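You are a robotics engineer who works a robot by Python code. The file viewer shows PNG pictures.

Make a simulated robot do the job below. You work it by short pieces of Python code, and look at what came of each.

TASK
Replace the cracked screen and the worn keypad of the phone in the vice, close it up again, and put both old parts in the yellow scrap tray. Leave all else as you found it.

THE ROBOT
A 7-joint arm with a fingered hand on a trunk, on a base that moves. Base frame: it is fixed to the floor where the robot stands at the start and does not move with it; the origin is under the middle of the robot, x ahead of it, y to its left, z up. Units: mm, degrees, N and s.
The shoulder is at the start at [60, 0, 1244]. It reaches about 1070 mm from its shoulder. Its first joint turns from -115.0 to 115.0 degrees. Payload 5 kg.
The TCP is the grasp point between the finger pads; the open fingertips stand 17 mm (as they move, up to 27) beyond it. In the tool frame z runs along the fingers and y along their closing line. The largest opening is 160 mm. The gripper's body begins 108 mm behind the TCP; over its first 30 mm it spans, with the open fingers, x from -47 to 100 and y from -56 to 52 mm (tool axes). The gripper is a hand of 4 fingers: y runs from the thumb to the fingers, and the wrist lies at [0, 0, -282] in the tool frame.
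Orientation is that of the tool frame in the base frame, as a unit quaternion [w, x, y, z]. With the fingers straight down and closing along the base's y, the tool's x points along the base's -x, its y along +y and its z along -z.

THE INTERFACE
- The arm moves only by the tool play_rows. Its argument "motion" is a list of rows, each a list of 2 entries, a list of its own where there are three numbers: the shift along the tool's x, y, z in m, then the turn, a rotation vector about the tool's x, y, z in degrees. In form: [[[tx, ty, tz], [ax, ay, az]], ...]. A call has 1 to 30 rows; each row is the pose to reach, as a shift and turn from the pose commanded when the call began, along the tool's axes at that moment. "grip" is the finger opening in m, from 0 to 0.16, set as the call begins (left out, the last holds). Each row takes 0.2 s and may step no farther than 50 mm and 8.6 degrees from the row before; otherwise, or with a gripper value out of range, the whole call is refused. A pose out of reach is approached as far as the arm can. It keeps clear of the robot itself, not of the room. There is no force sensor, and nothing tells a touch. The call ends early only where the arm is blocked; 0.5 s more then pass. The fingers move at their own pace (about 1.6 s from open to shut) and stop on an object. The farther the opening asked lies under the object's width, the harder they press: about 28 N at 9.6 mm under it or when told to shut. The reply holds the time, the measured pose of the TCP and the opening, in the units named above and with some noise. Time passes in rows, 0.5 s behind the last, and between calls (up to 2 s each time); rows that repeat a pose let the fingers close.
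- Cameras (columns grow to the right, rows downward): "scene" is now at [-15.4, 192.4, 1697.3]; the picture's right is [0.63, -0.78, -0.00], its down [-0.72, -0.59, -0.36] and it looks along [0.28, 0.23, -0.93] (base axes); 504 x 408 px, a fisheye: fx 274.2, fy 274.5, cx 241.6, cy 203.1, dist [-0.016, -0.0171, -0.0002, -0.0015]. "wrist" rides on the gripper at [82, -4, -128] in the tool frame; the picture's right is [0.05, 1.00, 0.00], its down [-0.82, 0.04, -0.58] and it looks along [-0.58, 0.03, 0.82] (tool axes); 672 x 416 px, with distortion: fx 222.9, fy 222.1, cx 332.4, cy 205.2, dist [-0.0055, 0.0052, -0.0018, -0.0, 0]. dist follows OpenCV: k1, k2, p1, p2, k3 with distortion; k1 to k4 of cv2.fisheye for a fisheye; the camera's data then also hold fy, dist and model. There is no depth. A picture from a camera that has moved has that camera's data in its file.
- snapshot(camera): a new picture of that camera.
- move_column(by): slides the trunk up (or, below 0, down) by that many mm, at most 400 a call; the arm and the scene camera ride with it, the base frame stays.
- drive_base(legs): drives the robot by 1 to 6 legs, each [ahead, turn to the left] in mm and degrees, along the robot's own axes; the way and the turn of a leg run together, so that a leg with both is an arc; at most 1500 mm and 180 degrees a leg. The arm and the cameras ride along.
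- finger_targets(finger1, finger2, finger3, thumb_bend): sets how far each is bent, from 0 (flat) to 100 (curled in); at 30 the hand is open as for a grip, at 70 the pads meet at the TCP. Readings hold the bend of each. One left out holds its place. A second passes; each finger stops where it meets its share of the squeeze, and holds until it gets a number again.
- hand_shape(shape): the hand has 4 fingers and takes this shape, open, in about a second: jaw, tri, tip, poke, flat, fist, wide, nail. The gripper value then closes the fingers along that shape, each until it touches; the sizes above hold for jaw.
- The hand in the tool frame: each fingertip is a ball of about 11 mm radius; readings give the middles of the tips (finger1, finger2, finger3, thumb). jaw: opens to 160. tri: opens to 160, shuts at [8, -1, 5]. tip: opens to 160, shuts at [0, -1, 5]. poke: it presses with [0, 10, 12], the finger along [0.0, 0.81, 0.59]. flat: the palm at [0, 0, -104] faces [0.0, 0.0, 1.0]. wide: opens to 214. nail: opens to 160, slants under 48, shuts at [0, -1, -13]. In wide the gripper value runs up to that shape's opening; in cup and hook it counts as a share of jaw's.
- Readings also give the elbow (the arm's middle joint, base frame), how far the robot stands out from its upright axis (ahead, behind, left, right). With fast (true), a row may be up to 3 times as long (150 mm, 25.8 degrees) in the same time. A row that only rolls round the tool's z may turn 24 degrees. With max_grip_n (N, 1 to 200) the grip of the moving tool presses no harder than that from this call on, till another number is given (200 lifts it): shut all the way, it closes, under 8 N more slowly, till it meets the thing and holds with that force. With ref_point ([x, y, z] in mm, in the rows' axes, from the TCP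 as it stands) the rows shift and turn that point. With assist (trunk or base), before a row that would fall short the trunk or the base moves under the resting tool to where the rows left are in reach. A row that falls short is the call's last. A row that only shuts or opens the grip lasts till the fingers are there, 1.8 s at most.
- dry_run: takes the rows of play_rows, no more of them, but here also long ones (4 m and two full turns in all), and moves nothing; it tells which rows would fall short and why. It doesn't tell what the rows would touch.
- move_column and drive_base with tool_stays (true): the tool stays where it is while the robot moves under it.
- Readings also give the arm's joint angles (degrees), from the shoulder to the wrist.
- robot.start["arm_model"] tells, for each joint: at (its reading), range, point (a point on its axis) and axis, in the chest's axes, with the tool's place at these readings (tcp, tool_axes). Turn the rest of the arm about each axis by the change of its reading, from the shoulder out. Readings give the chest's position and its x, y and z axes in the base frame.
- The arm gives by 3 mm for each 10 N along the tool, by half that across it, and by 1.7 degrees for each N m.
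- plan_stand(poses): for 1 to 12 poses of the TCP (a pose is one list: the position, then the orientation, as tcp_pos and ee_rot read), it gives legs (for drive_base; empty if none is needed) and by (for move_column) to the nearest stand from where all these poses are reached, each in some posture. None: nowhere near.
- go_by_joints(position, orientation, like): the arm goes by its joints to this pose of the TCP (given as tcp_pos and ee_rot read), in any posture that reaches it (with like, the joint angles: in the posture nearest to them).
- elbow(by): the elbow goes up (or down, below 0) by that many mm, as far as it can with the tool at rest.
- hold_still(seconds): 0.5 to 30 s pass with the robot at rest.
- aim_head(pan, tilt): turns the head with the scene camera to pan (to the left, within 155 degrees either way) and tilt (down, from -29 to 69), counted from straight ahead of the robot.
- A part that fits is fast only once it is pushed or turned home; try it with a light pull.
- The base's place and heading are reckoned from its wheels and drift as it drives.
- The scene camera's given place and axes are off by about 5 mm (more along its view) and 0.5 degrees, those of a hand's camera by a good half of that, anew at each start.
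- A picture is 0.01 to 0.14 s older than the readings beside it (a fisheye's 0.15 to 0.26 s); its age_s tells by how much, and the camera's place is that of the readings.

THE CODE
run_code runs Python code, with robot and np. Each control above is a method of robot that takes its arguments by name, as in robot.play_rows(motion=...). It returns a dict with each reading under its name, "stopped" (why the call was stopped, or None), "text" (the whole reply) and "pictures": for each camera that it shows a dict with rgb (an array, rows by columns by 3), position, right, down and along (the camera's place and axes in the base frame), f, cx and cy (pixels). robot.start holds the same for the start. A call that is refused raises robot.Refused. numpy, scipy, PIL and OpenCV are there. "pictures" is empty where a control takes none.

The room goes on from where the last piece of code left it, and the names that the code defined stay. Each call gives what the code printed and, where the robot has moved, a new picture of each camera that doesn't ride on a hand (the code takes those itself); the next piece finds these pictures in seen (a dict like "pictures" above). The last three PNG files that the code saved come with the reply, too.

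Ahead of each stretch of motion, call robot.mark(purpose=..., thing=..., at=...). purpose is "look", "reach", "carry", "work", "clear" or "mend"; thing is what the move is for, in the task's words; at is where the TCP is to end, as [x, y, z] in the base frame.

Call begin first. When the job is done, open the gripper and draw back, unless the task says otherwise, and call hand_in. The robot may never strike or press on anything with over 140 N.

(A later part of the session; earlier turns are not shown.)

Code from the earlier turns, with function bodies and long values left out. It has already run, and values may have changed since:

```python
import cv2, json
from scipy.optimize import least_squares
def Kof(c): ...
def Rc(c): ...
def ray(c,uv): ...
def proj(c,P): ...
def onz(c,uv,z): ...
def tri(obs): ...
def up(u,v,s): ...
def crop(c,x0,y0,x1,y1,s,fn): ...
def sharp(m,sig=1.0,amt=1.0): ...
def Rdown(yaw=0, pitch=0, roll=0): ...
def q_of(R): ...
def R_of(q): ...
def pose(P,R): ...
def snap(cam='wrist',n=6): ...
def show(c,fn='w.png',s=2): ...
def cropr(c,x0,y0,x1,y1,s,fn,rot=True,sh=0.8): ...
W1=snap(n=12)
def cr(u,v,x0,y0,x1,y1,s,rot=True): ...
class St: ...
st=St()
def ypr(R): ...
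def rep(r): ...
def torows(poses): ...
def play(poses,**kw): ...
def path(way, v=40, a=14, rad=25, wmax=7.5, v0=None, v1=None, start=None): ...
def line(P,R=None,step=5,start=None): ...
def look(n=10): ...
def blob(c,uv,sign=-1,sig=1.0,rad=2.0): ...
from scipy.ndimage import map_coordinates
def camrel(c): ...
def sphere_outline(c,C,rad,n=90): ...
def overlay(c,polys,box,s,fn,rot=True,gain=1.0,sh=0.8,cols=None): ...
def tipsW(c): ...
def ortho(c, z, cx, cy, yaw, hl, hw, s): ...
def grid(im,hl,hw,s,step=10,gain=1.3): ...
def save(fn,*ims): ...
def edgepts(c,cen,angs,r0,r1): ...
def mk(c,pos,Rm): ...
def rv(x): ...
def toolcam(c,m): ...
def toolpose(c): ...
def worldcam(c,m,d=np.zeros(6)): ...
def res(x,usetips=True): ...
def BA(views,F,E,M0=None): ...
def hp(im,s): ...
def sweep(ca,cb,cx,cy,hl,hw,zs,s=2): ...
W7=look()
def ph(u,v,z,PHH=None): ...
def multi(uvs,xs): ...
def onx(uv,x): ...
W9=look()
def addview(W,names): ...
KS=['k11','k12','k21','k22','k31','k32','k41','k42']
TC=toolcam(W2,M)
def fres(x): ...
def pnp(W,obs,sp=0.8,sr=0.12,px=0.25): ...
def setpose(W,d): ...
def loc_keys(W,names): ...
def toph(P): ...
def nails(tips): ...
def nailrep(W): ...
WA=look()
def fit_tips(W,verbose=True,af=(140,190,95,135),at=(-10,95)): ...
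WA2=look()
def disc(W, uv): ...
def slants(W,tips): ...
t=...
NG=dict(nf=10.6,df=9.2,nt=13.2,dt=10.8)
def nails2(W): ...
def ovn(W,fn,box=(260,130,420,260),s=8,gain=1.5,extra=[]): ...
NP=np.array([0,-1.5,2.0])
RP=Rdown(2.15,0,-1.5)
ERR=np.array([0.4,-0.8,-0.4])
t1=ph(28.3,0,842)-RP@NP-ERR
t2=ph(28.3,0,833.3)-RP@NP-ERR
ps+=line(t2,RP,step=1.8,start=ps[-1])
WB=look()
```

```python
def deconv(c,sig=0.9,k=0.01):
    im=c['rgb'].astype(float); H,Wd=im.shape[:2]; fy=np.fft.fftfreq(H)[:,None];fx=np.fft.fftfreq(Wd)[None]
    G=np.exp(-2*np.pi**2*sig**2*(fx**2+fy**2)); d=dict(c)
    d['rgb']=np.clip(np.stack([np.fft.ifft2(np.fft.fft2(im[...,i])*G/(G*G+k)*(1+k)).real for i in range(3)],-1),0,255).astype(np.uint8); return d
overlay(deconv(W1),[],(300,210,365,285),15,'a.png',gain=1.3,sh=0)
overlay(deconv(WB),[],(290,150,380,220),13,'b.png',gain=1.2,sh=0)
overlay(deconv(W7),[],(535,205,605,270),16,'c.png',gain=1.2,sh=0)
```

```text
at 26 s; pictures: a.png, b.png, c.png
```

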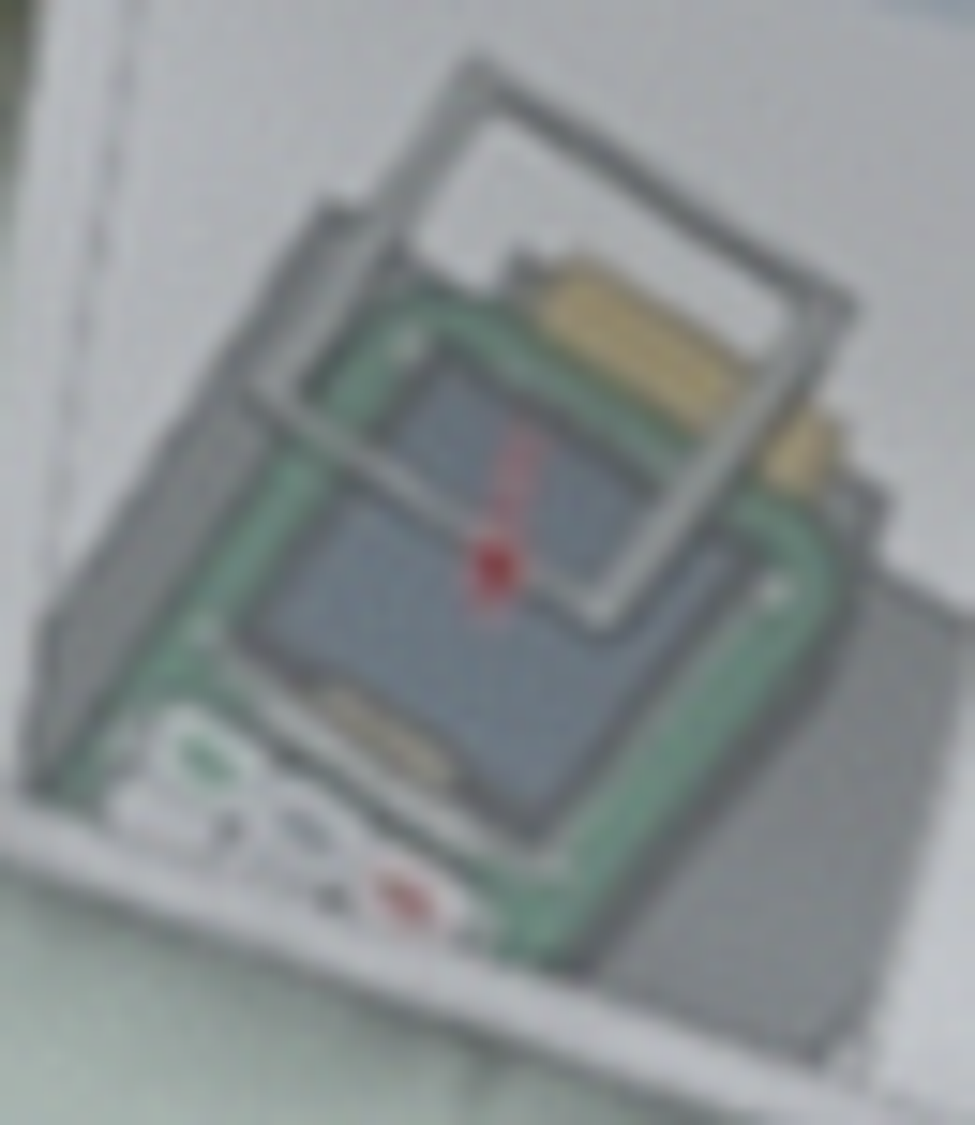

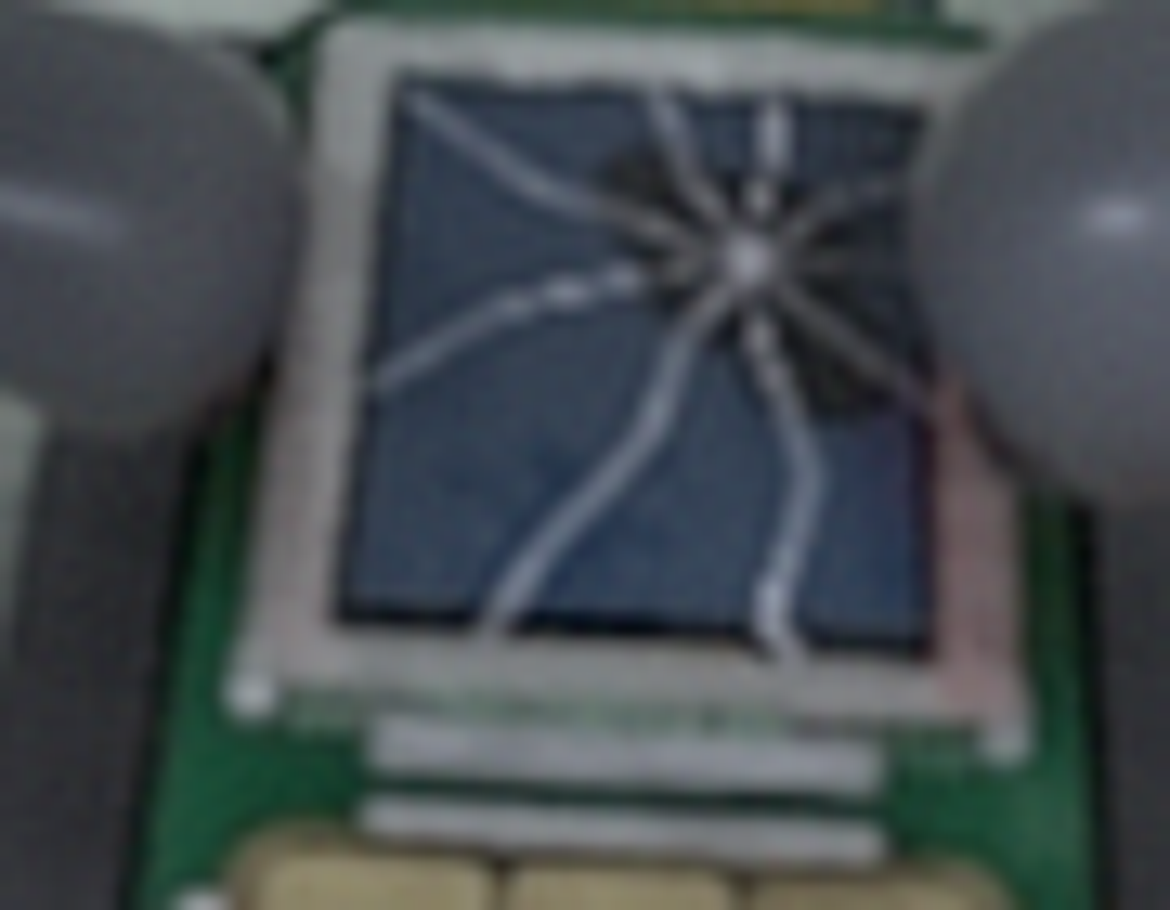

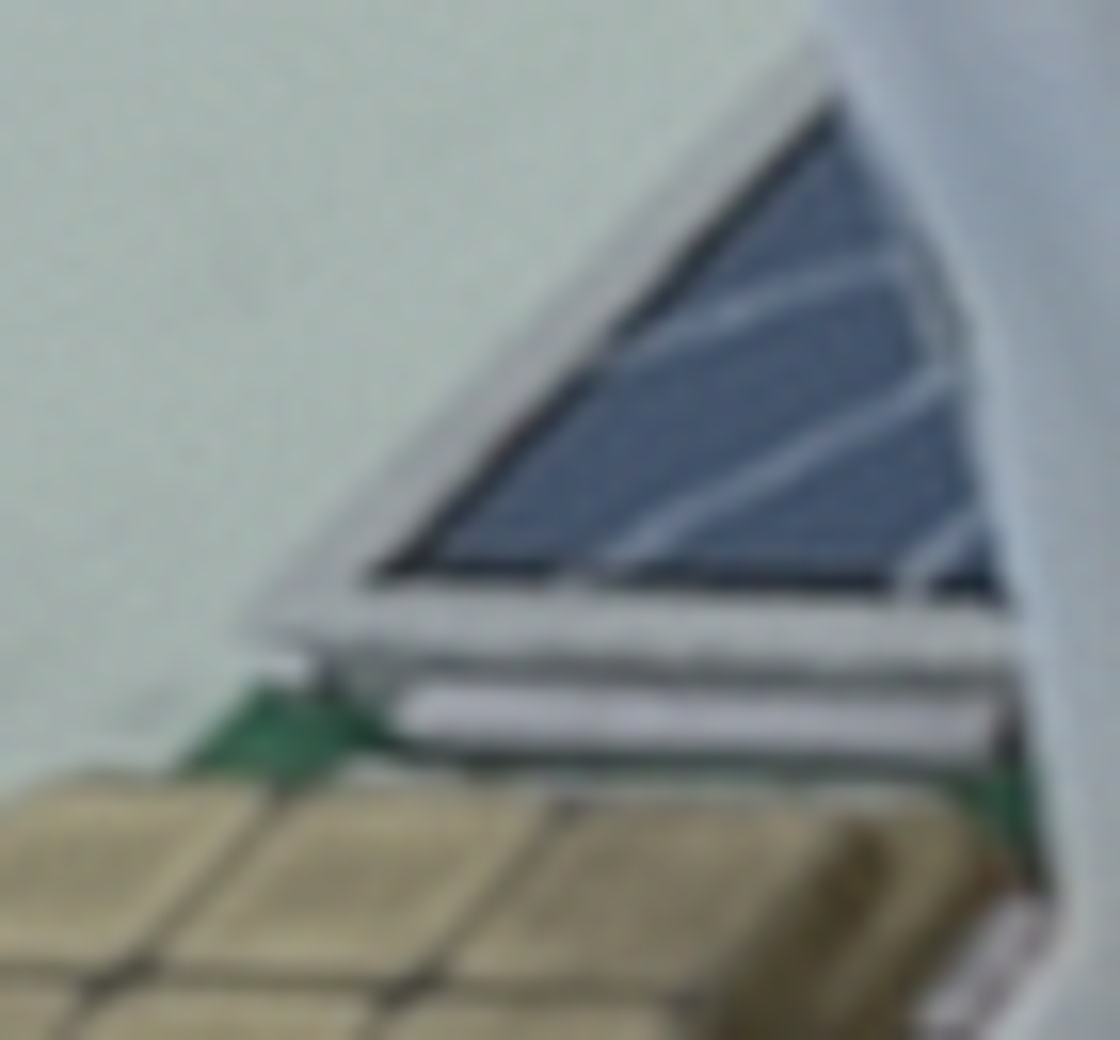

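```python
robot.mark(purpose='reach',thing='metal frame over the screen',at=[671.2,140.4,839.7])
r=play(line((671.2,140.4,839.7),step=2.2))
WC=look(); loc_keys(WC,KS+['crack']); nails2(WC)
```

```text
t 26.3 tcp [672.  140.6 840.6] ypr [ 2.3   0.31 -1.72] | cmd [671.2 140.4 839.7] [ 2.15  0.   -1.5 ] gap 29.1 stop None
  tips [[29.5, 121.6, -13.7], [-0.7, 24.7, -11.5], [-30.0, 124.6, -15.8], [0.9, -28.4, -12.6]] bend [2.0, 68.0, 2.0, 53.0] chest z 1244.2 q [23.1, 42.2, -1.2, 128.9, -8.6, 10.2, -85.8]
rms 0.1
true tcp [669.9  139.29 840.63] [ 2.18  0.21 -1.76] minus cmd [-1.3  -1.11  0.93] [ 0.03  0.21 -0.26]
centres [  0.    24.65 -12.  ] [  0.   -28.2  -12.73] slant 71.3 70.9 nails tool [ 0.   19.34  1.  ] [  0.   -22.3    3.27]
   nails phone [ 26.69  19.82 839.04] [ 26.61 -21.87 838.04]
at 26 s; pictures: scene
```

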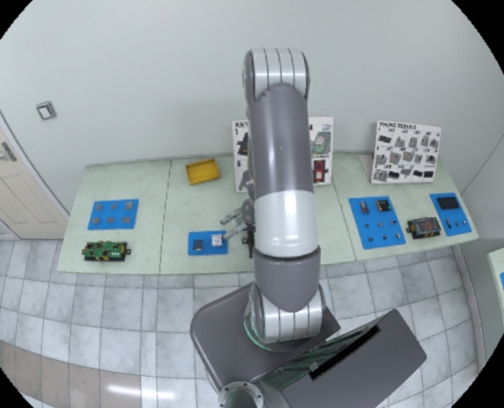

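```python
r=play([(st.P+[0.9,0.9,-1.0],st.R)])
WC=look(); loc_keys(WC,KS+['crack']); nails2(WC)
```

```text
t 27.0 tcp [671.8 140.  839.1] ypr [ 2.3   0.31 -1.72] | cmd [672.1 141.3 838.7] [ 2.15  0.   -1.5 ] gap 29.1 stop None
  tips [[29.5, 121.6, -13.7], [-0.7, 24.7, -11.5], [-30.0, 124.6, -15.8], [0.9, -28.4, -12.6]] bend [2.0, 68.0, 2.0, 53.0] chest z 1244.2 q [23.0, 42.5, -1.2, 128.5, -8.7, 10.4, -85.8]
rms 0.12
true tcp [672.13 140.18 839.41] [ 2.15  0.21 -1.74] minus cmd [ 0.03 -1.12  0.71] [-0.    0.21 -0.24]
centres [  0.    24.7  -11.89] [  0.   -27.61 -11.94] slant 71.0 69.6 nails tool [ 0.   19.45  1.12] [  0.   -22.09   4.2 ]
   nails phone [ 28.96  20.73 837.7 ] [ 28.86 -20.89 835.89]
at 27 s; pictures: scene
```

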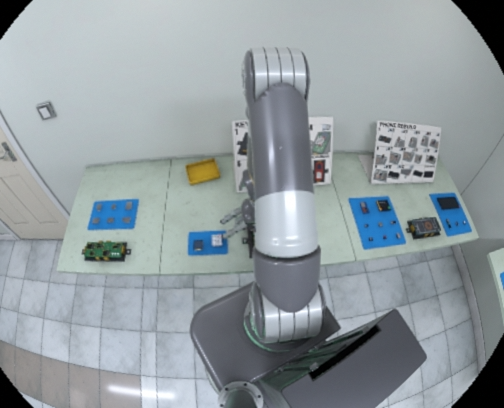

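```python
robot.mark(purpose='reach',thing='metal frame over the screen',at=list(st.P))
r=play([(st.P,st.R)],grip=0.0,max_grip_n=9)
WD=look(); loc_keys(WD,KS+['crack']); nails2(WD); ovn(WD,'a.png')
```

```text
t 28.9 tcp [671.9 139.8 839.1] ypr [ 2.3   0.31 -1.72] | cmd [672.1 141.3 838.7] [ 2.15  0.   -1.5 ] gap 0.1 stop None
  tips [[29.7, 120.1, -11.6], [0.1, 7.7, -10.3], [-29.8, 124.1, -14.8], [-0.4, -12.1, -12.7]] bend [4.0, 75.0, 2.0, 84.0] chest z 1244.2 q [23.1, 42.4, -1.2, 128.5, -8.7, 10.4, -85.7]
rms 0.69
true tcp [672.29 140.15 838.39] [ 2.34  0.15 -1.71] minus cmd [ 0.19 -1.15 -0.31] [ 0.19  0.15 -0.21]
centres [  0.     8.95 -12.83] [  0.   -10.7  -11.41] slant 72.4 70.5 nails tool [0.   3.37 0.05] [ 0.   -4.91  4.63]
   nails phone [ 29.06   4.66 838.24] [ 29.08  -3.76 833.91]
at 29 s; pictures: scene, a.png
```

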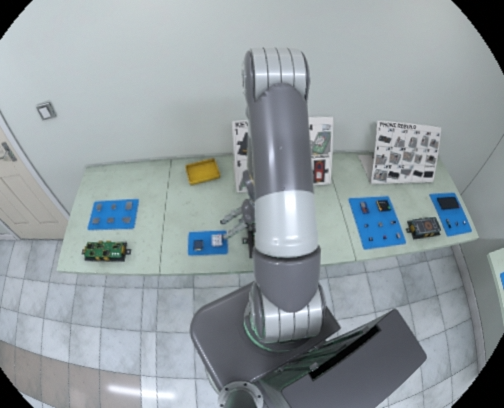

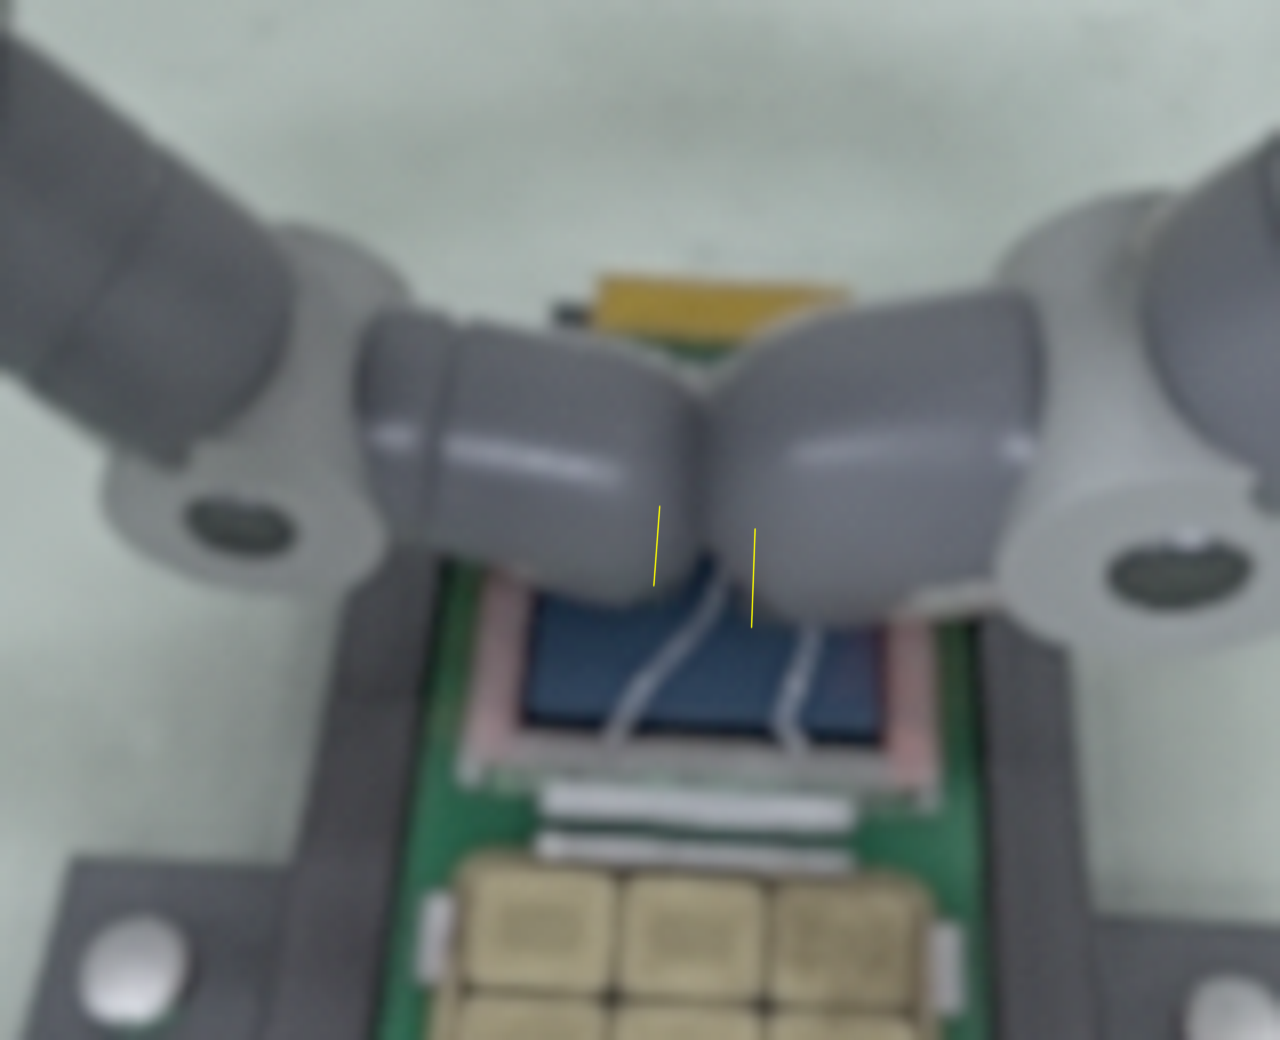

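```python
def discs(W):
    t=W['tips']; out=[]
    for i,xd,L,sg in ((1,10.7,26.3,1),(3,13.16,23.5,-1)):
        a=np.radians(71); D=np.array([xd,t[i][1]+sg*L*np.sin(a),t[i][2]-L*np.cos(a)]); uv=disc(W,proj(TC,D)[0]); uv=disc(W,uv); out.append(onx(uv,xd))
    return out
def shift(Wa,Wb,uv,h=(9,7)):
    # subpixel shift of a patch from Wa to Wb
    a=Wa['rgb'].astype(float).mean(2);b=Wb['rgb'].astype(float).mean(2)
    Xg,Yg=np.meshgrid(np.arange(-h[0],h[0]+1)+round(uv[0]),np.arange(-h[1],h[1]+1)+round(uv[1])); ta=a[Yg,Xg]
    def f(x):
        tb=map_coordinates(b,[Yg+x[1],Xg+x[0]],order=3); return ((tb-tb.mean())/tb.std()-(ta-ta.mean())/ta.std()).ravel()
    best=min(([dx,dy] for dx in range(-6,7,2) for dy in range(-6,7,2)),key=lambda x:(f(x)**2).sum())
    return least_squares(f,best,diff_step=None,x_scale=1).x
def discmove(Wa,Wb):
    for D,nm in zip(discs(Wa),('finger','thumb')):
        uv=proj(TC,D)[0]; s_=shift(Wa,Wb,uv); print('  ',nm,'disc',D,'moved',onx(uv+s_,D[0])-D)
WD=look(); loc_keys(WD,KS)
robot.mark(purpose='mend',thing='metal frame over the screen',at=list(st.P+[0,0,-3]))
r=play(line(st.P+[0,0,-3],step=1.5))
WE=look(); loc_keys(WE,KS); discmove(WD,WE)
overlay(deconv(WD),[],(270,165,410,230),10,'a.png',gain=1.8,sh=0);overlay(deconv(WE),[],(270,165,410,230),10,'b.png',gain=1.8,sh=0)
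```

```text
rms 0.08
true tcp [672.11 140.01 839.46] [ 2.22  0.22 -1.73] minus cmd [ 0.01 -1.29  0.76] [ 0.07  0.22 -0.23]
t 29.8 tcp [671.6 140.5 836.6] ypr [ 2.3   0.31 -1.72] | cmd [672.1 141.3 835.7] [ 2.15  0.   -1.5 ] gap 0.1 stop None
  tips [[29.4, 104.1, 1.2], [0.0, 5.7, -12.4], [-30.2, 103.4, -0.5], [-0.1, -12.2, -13.9]] bend [18.0, 76.0, 19.0, 86.0] chest z 1244.3 q [23.0, 42.9, -1.2, 128.3, -8.6, 10.1, -85.6]
rms 0.09
true tcp [672.12 140.14 836.79] [ 2.22  0.23 -1.7 ] minus cmd [ 0.02 -1.16  1.09] [ 0.07  0.23 -0.2 ]
   finger disc [ 10.7   33.13 -17.31] moved [ 0.   -1.47 -0.35]
   thumb disc [ 13.16 -34.7  -19.9 ] moved [ 0.   -0.03 -0.6 ]
at 30 s; pictures: scene, a.png, b.png
```

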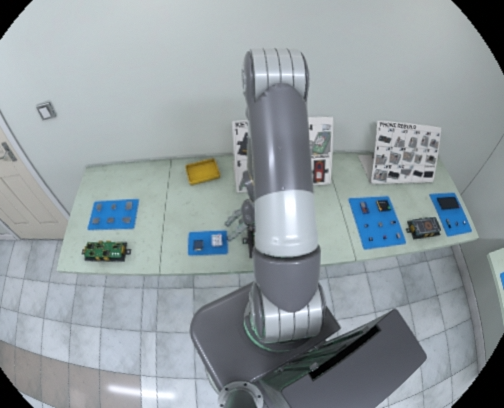

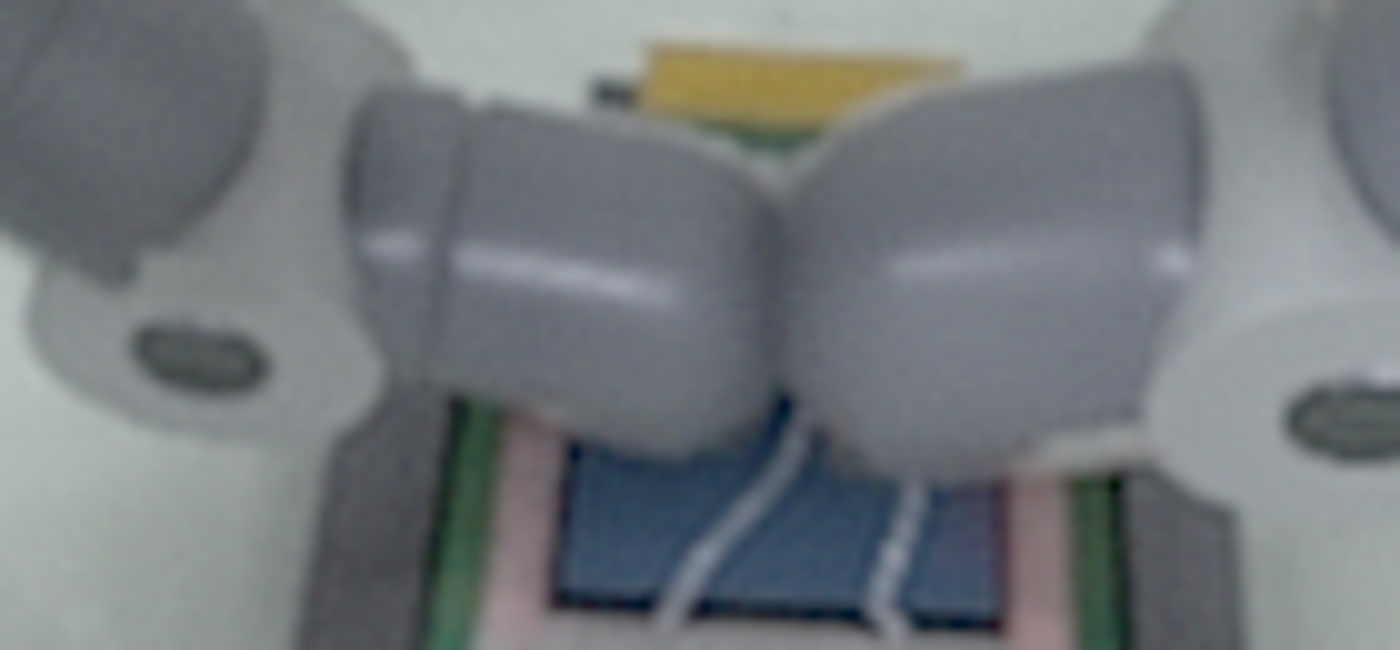

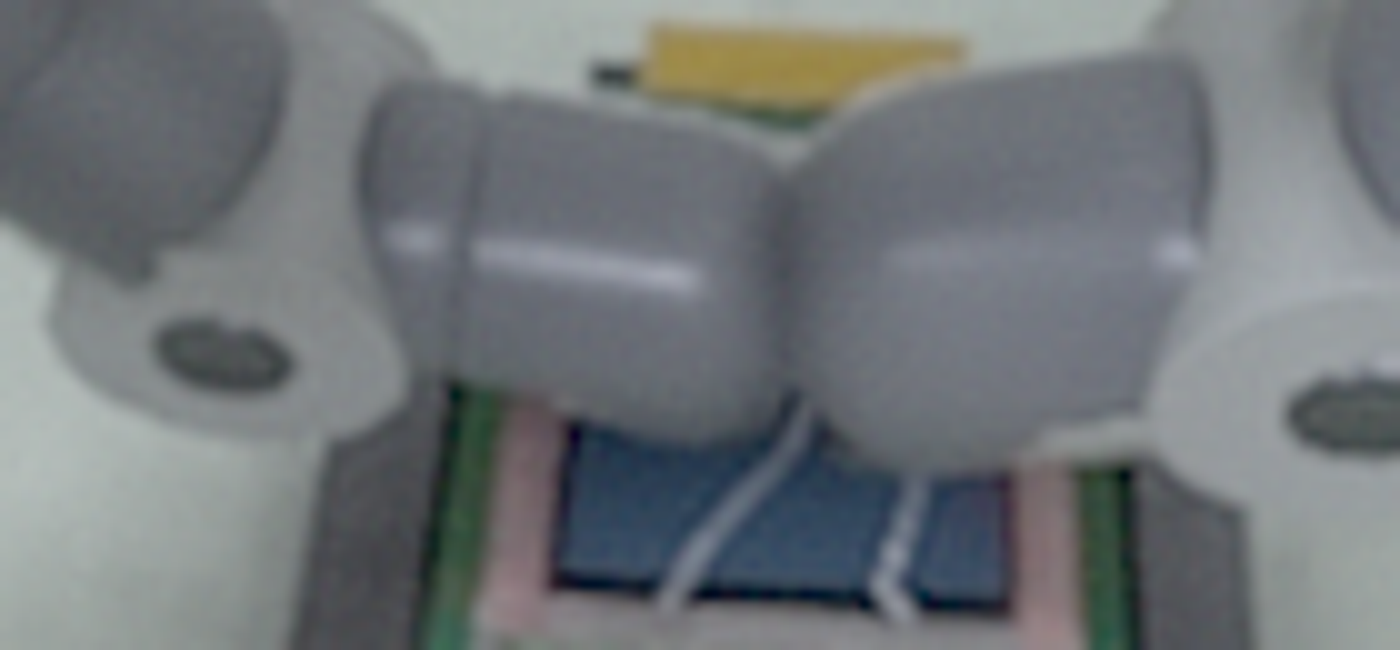

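```python
def nails2(W,src='mix'):
    tips=fit_tips(W,False); rd=W['tips']
    for i in (1,3): 
        if np.linalg.norm(tips[i][1:]-rd[i][1:])>1.3: tips[i][1:]=rd[i][1:]
        else: tips[i][1:]=0.5*(tips[i][1:]+rd[i][1:])
    f=tips[1]+np.array([0,-5.0,10.35]); t=tips[3]+np.array([0,6.0,12.8])
    W['ft']=tips;W['nl']=(f,t)
    print('centres',tips[1],tips[3],'nails tool',f,t)
    if 'P' in W: print('   nails phone',toph(W['P']+W['R']@f),toph(W['P']+W['R']@t))
    return f,t
robot.mark(purpose='mend',thing='metal frame over the screen',at=[671.7,141.3,835.2])
P0=st.P.copy(); Pu=P0+[0,0,4]
ps=[(P0+[0,0,2.5],st.R)]+[(Pu,st.R)]*5+line((671.7,141.2,835.2),Rdown(2.15,0,-1.0),step=1.6,start=(Pu,st.R))
r=play(ps,grip=0.031)
WF=look(); loc_keys(WF,KS+['crack']); nails2(WF); ovn(WF,'a.png')
```

```text
t 32.0 tcp [673.  140.4 835.1] ypr [ 2.29  0.09 -1.26] | cmd [671.7 141.2 835.2] [ 2.15 -0.   -1.  ] gap 31.1 stop None
  tips [[29.3, 124.7, -15.0], [0.0, 25.8, -11.5], [-29.6, 125.2, -14.7], [0.7, -28.3, -13.7]] bend [1.0, 67.0, 1.0, 52.0] chest z 1244.2 q [24.2, 43.1, -0.4, 128.3, -8.8, 9.8, -86.0]
rms 0.09
true tcp [672.17 139.34 834.78] [ 2.25  0.11 -1.22] minus cmd [ 0.47 -1.86 -0.42] [ 0.1   0.11 -0.22]
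centres [  0.    25.68 -11.78] [  0.  -28.3 -13.7] nails tool [ 0.   20.68 -1.43] [  0.  -22.3  -0.9]
   nails phone [ 28.93  21.19 835.77] [ 28.89 -21.79 836.15]
at 32 s; pictures: scene, a.png
```

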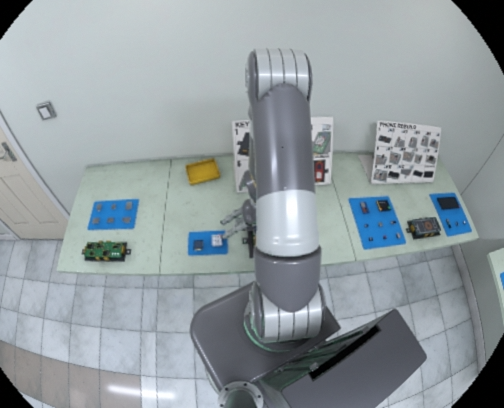

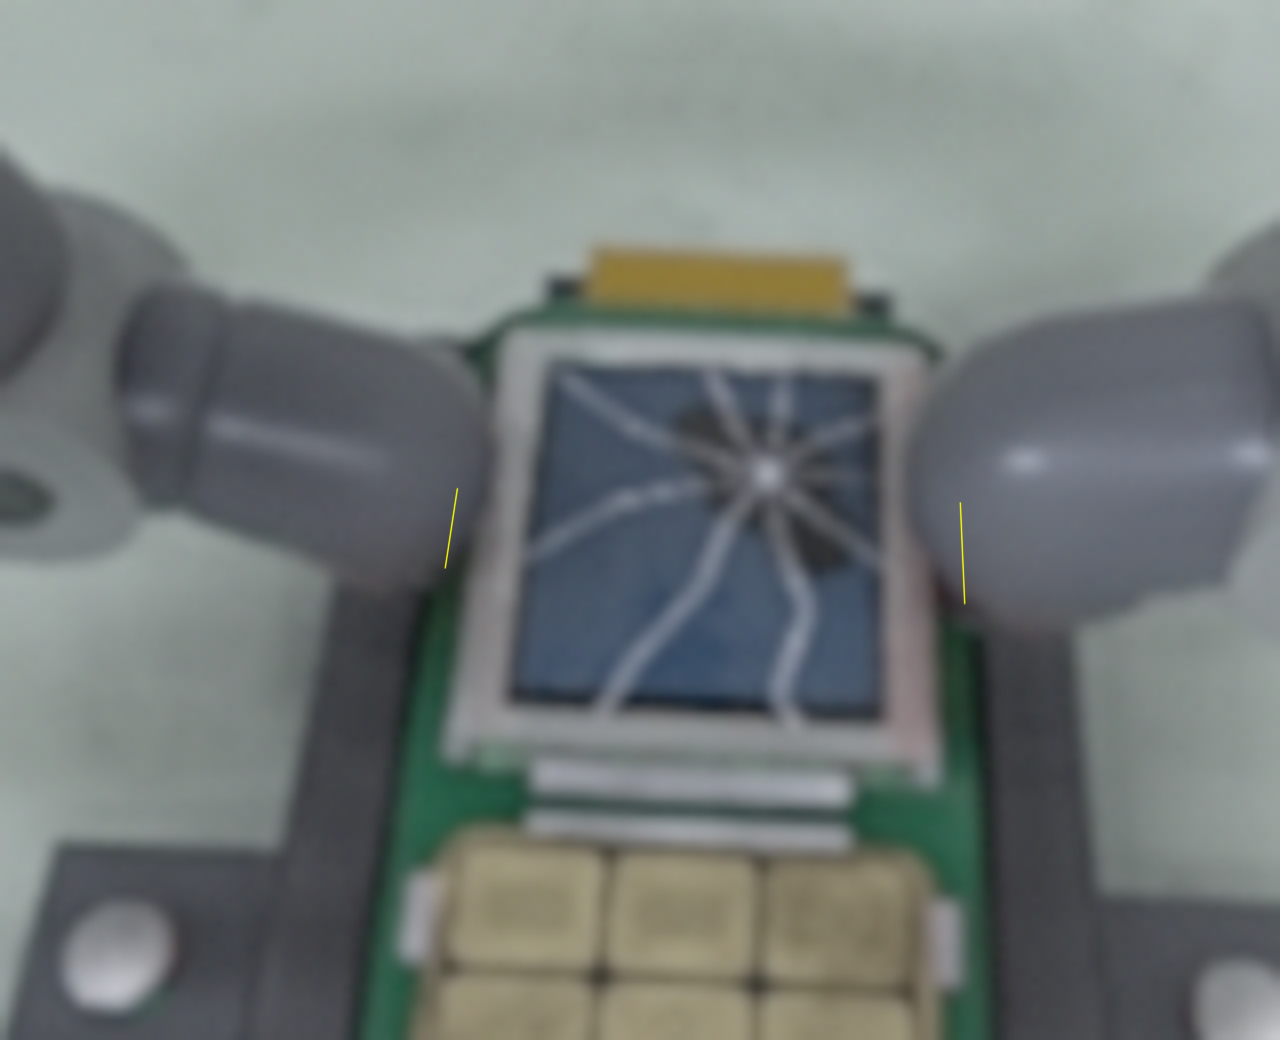

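```python
robot.mark(purpose='reach',thing='metal frame over the screen',at=list(st.P))
r=play([(st.P,st.R)],grip=0.0,max_grip_n=7)
WG=look(); loc_keys(WG,KS+['crack']); nails2(WG); ovn(WG,'a.png')
```

```text
t 33.1 tcp [673.  140.5 835.5] ypr [ 2.29  0.09 -1.26] | cmd [671.7 141.2 835.2] [ 2.15 -0.   -1.  ] gap 28.1 stop None
  tips [[29.7, 114.0, -6.4], [0.6, 23.5, -11.8], [-30.0, 114.0, -5.7], [-0.2, -27.9, -13.4]] bend [11.0, 68.0, 11.0, 53.0] chest z 1244.2 q [24.2, 43.1, -0.4, 128.3, -8.8, 9.8, -86.0]
rms 0.11
true tcp [672.25 139.35 835.35] [ 2.19  0.13 -1.23] minus cmd [ 0.55 -1.85  0.15] [ 0.04  0.13 -0.23]
centres [  0.    23.15 -11.62] [  0.  -27.9 -13.4] nails tool [ 0.   18.15 -1.27] [  0.  -21.9  -0.6]
   nails phone [ 29.03  18.66 836.23] [ 28.95 -21.39 836.43]
at 33 s; pictures: scene, a.png
```

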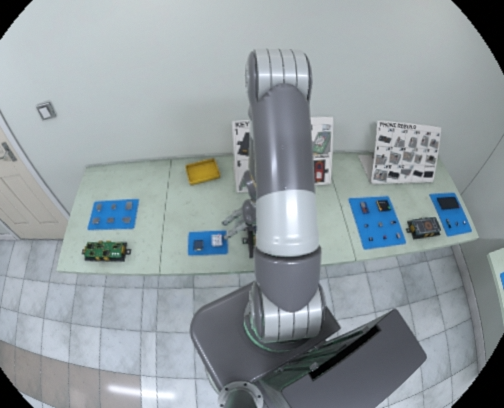

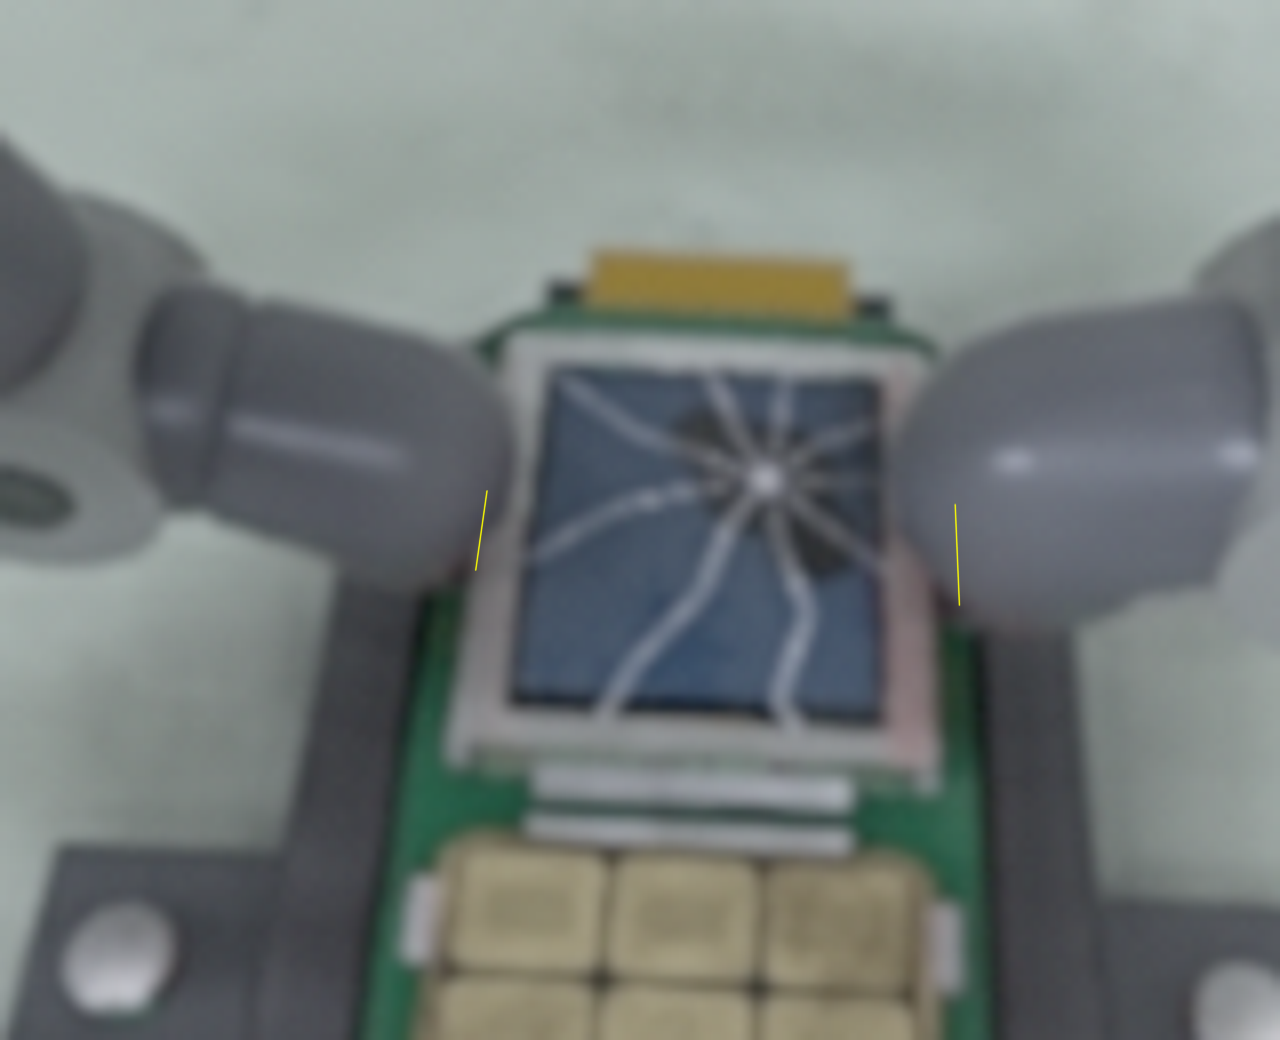

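```python
robot.mark(purpose='work',thing='metal frame over the screen',at=list(st.P+[0,0,10]))
P0=st.P.copy()
r=play([(P0+[0,0,z],st.R) for z in (0.7,1.5,2.5,4,6,8,10)])
WH=look(); loc_keys(WH,KS); nails2(WH); discmove(WG,WH); ovn(WH,'a.png')
```

```text
t 34.9 tcp [672.8 140.3 844.5] ypr [ 2.29  0.09 -1.26] | cmd [671.7 141.2 845.2] [ 2.15 -0.   -1.  ] gap 26.9 stop None
  tips [[29.8, 94.8, 5.3], [0.1, 24.6, -11.1], [-30.0, 95.2, 4.0], [-0.5, -27.2, -12.8]] bend [27.0, 68.0, 26.0, 53.0] chest z 1244.2 q [24.3, 41.5, -0.3, 128.9, -9.1, 11.0, -86.3]
rms 0.06
true tcp [671.72 139.88 844.77] [ 2.27  0.08 -1.25] minus cmd [ 0.02 -1.32 -0.43] [ 0.12  0.08 -0.25]
centres [  0.    24.5  -10.96] [  0.  -27.3 -12.6] nails tool [ 0.   19.5  -0.61] [  0.  -21.3   0.2]
   nails phone [ 28.49  20.55 844.96] [ 28.47 -20.26 845.04]
   finger disc [ 10.7   48.93 -20.47] moved [ 0.   -0.12  0.46]
   thumb disc [ 13.16 -50.33 -20.4 ] moved [0.   0.47 0.03]
at 35 s; pictures: scene, a.png
```

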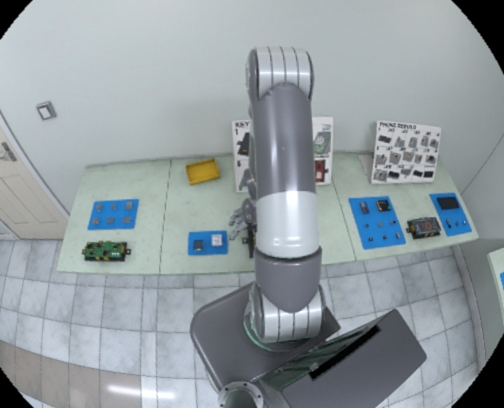

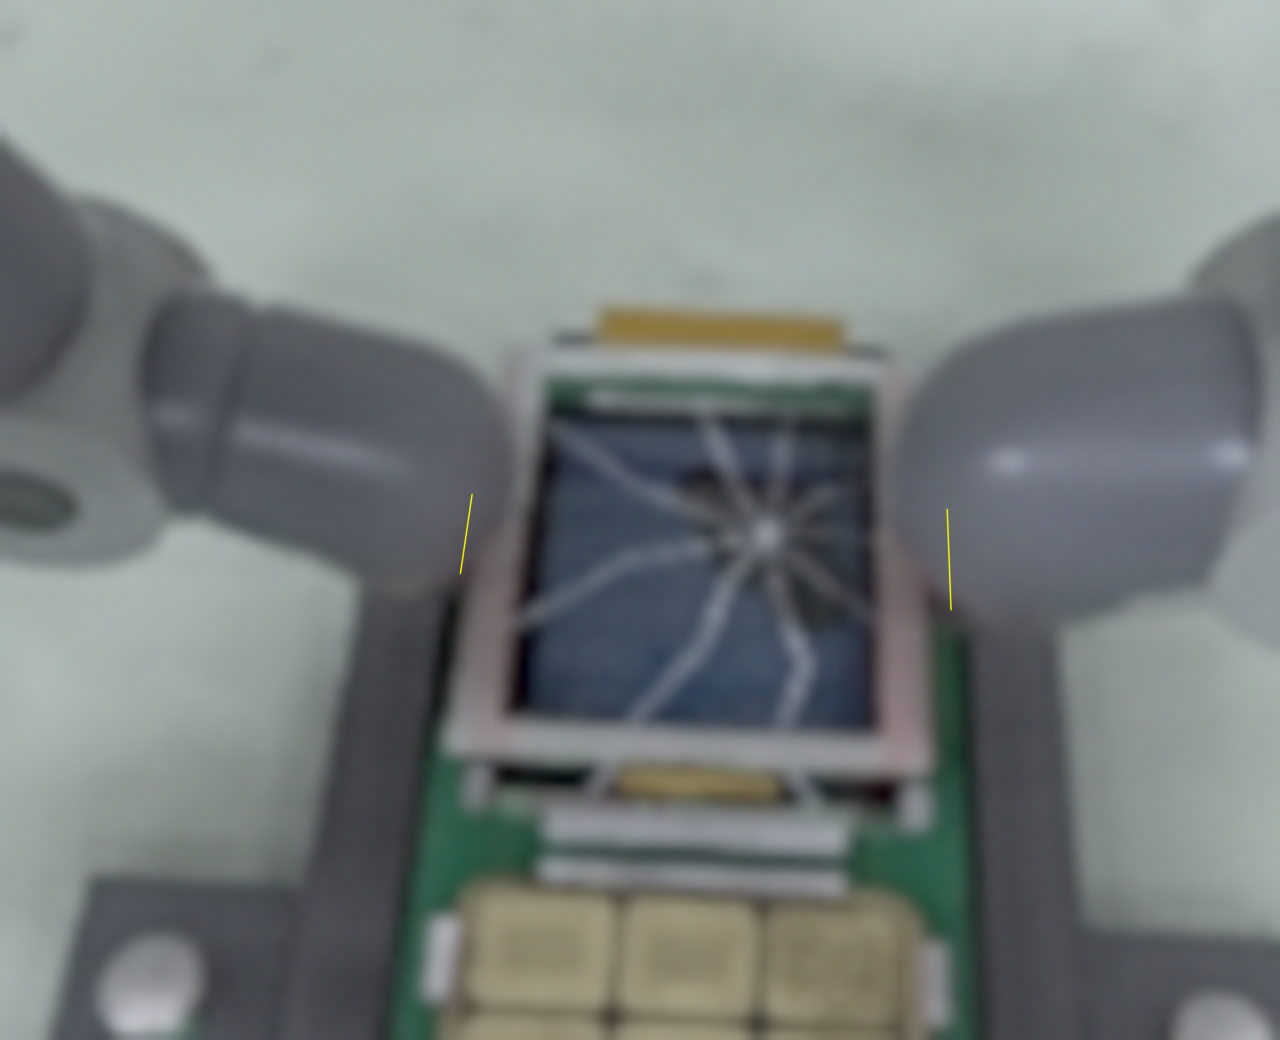

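```python
def tipsnow():
    d=robot.dry_run(motion=[[[0,0,0],[0,0,0]]]); T=np.array(d['fingertips at the last pose, as now bent (base frame)']); 
    return (T-np.array(st.last['tcp_pos']))@R_of(st.last['ee_rot'])
print(tipsnow())
WH2=look(); show(WH2,'b.png'); discmove(WH,WH2)
overlay(deconv(WH2),[],(290,150,380,225),13,'a.png',gain=1.2,sh=0)
```

```text
[[ 30.03  95.1    4.36]
 [  0.79  24.49 -12.04]
 [-30.04  95.67   3.44]
 [  0.83 -26.6  -13.92]]
   finger disc [ 10.7  48.8 -19.8] moved [ 0.   -0.01 -0.01]
   thumb disc [ 13.16 -49.83 -20.36] moved [0. 0. 0.]
at 35 s; pictures: scene, b.png, a.png
```

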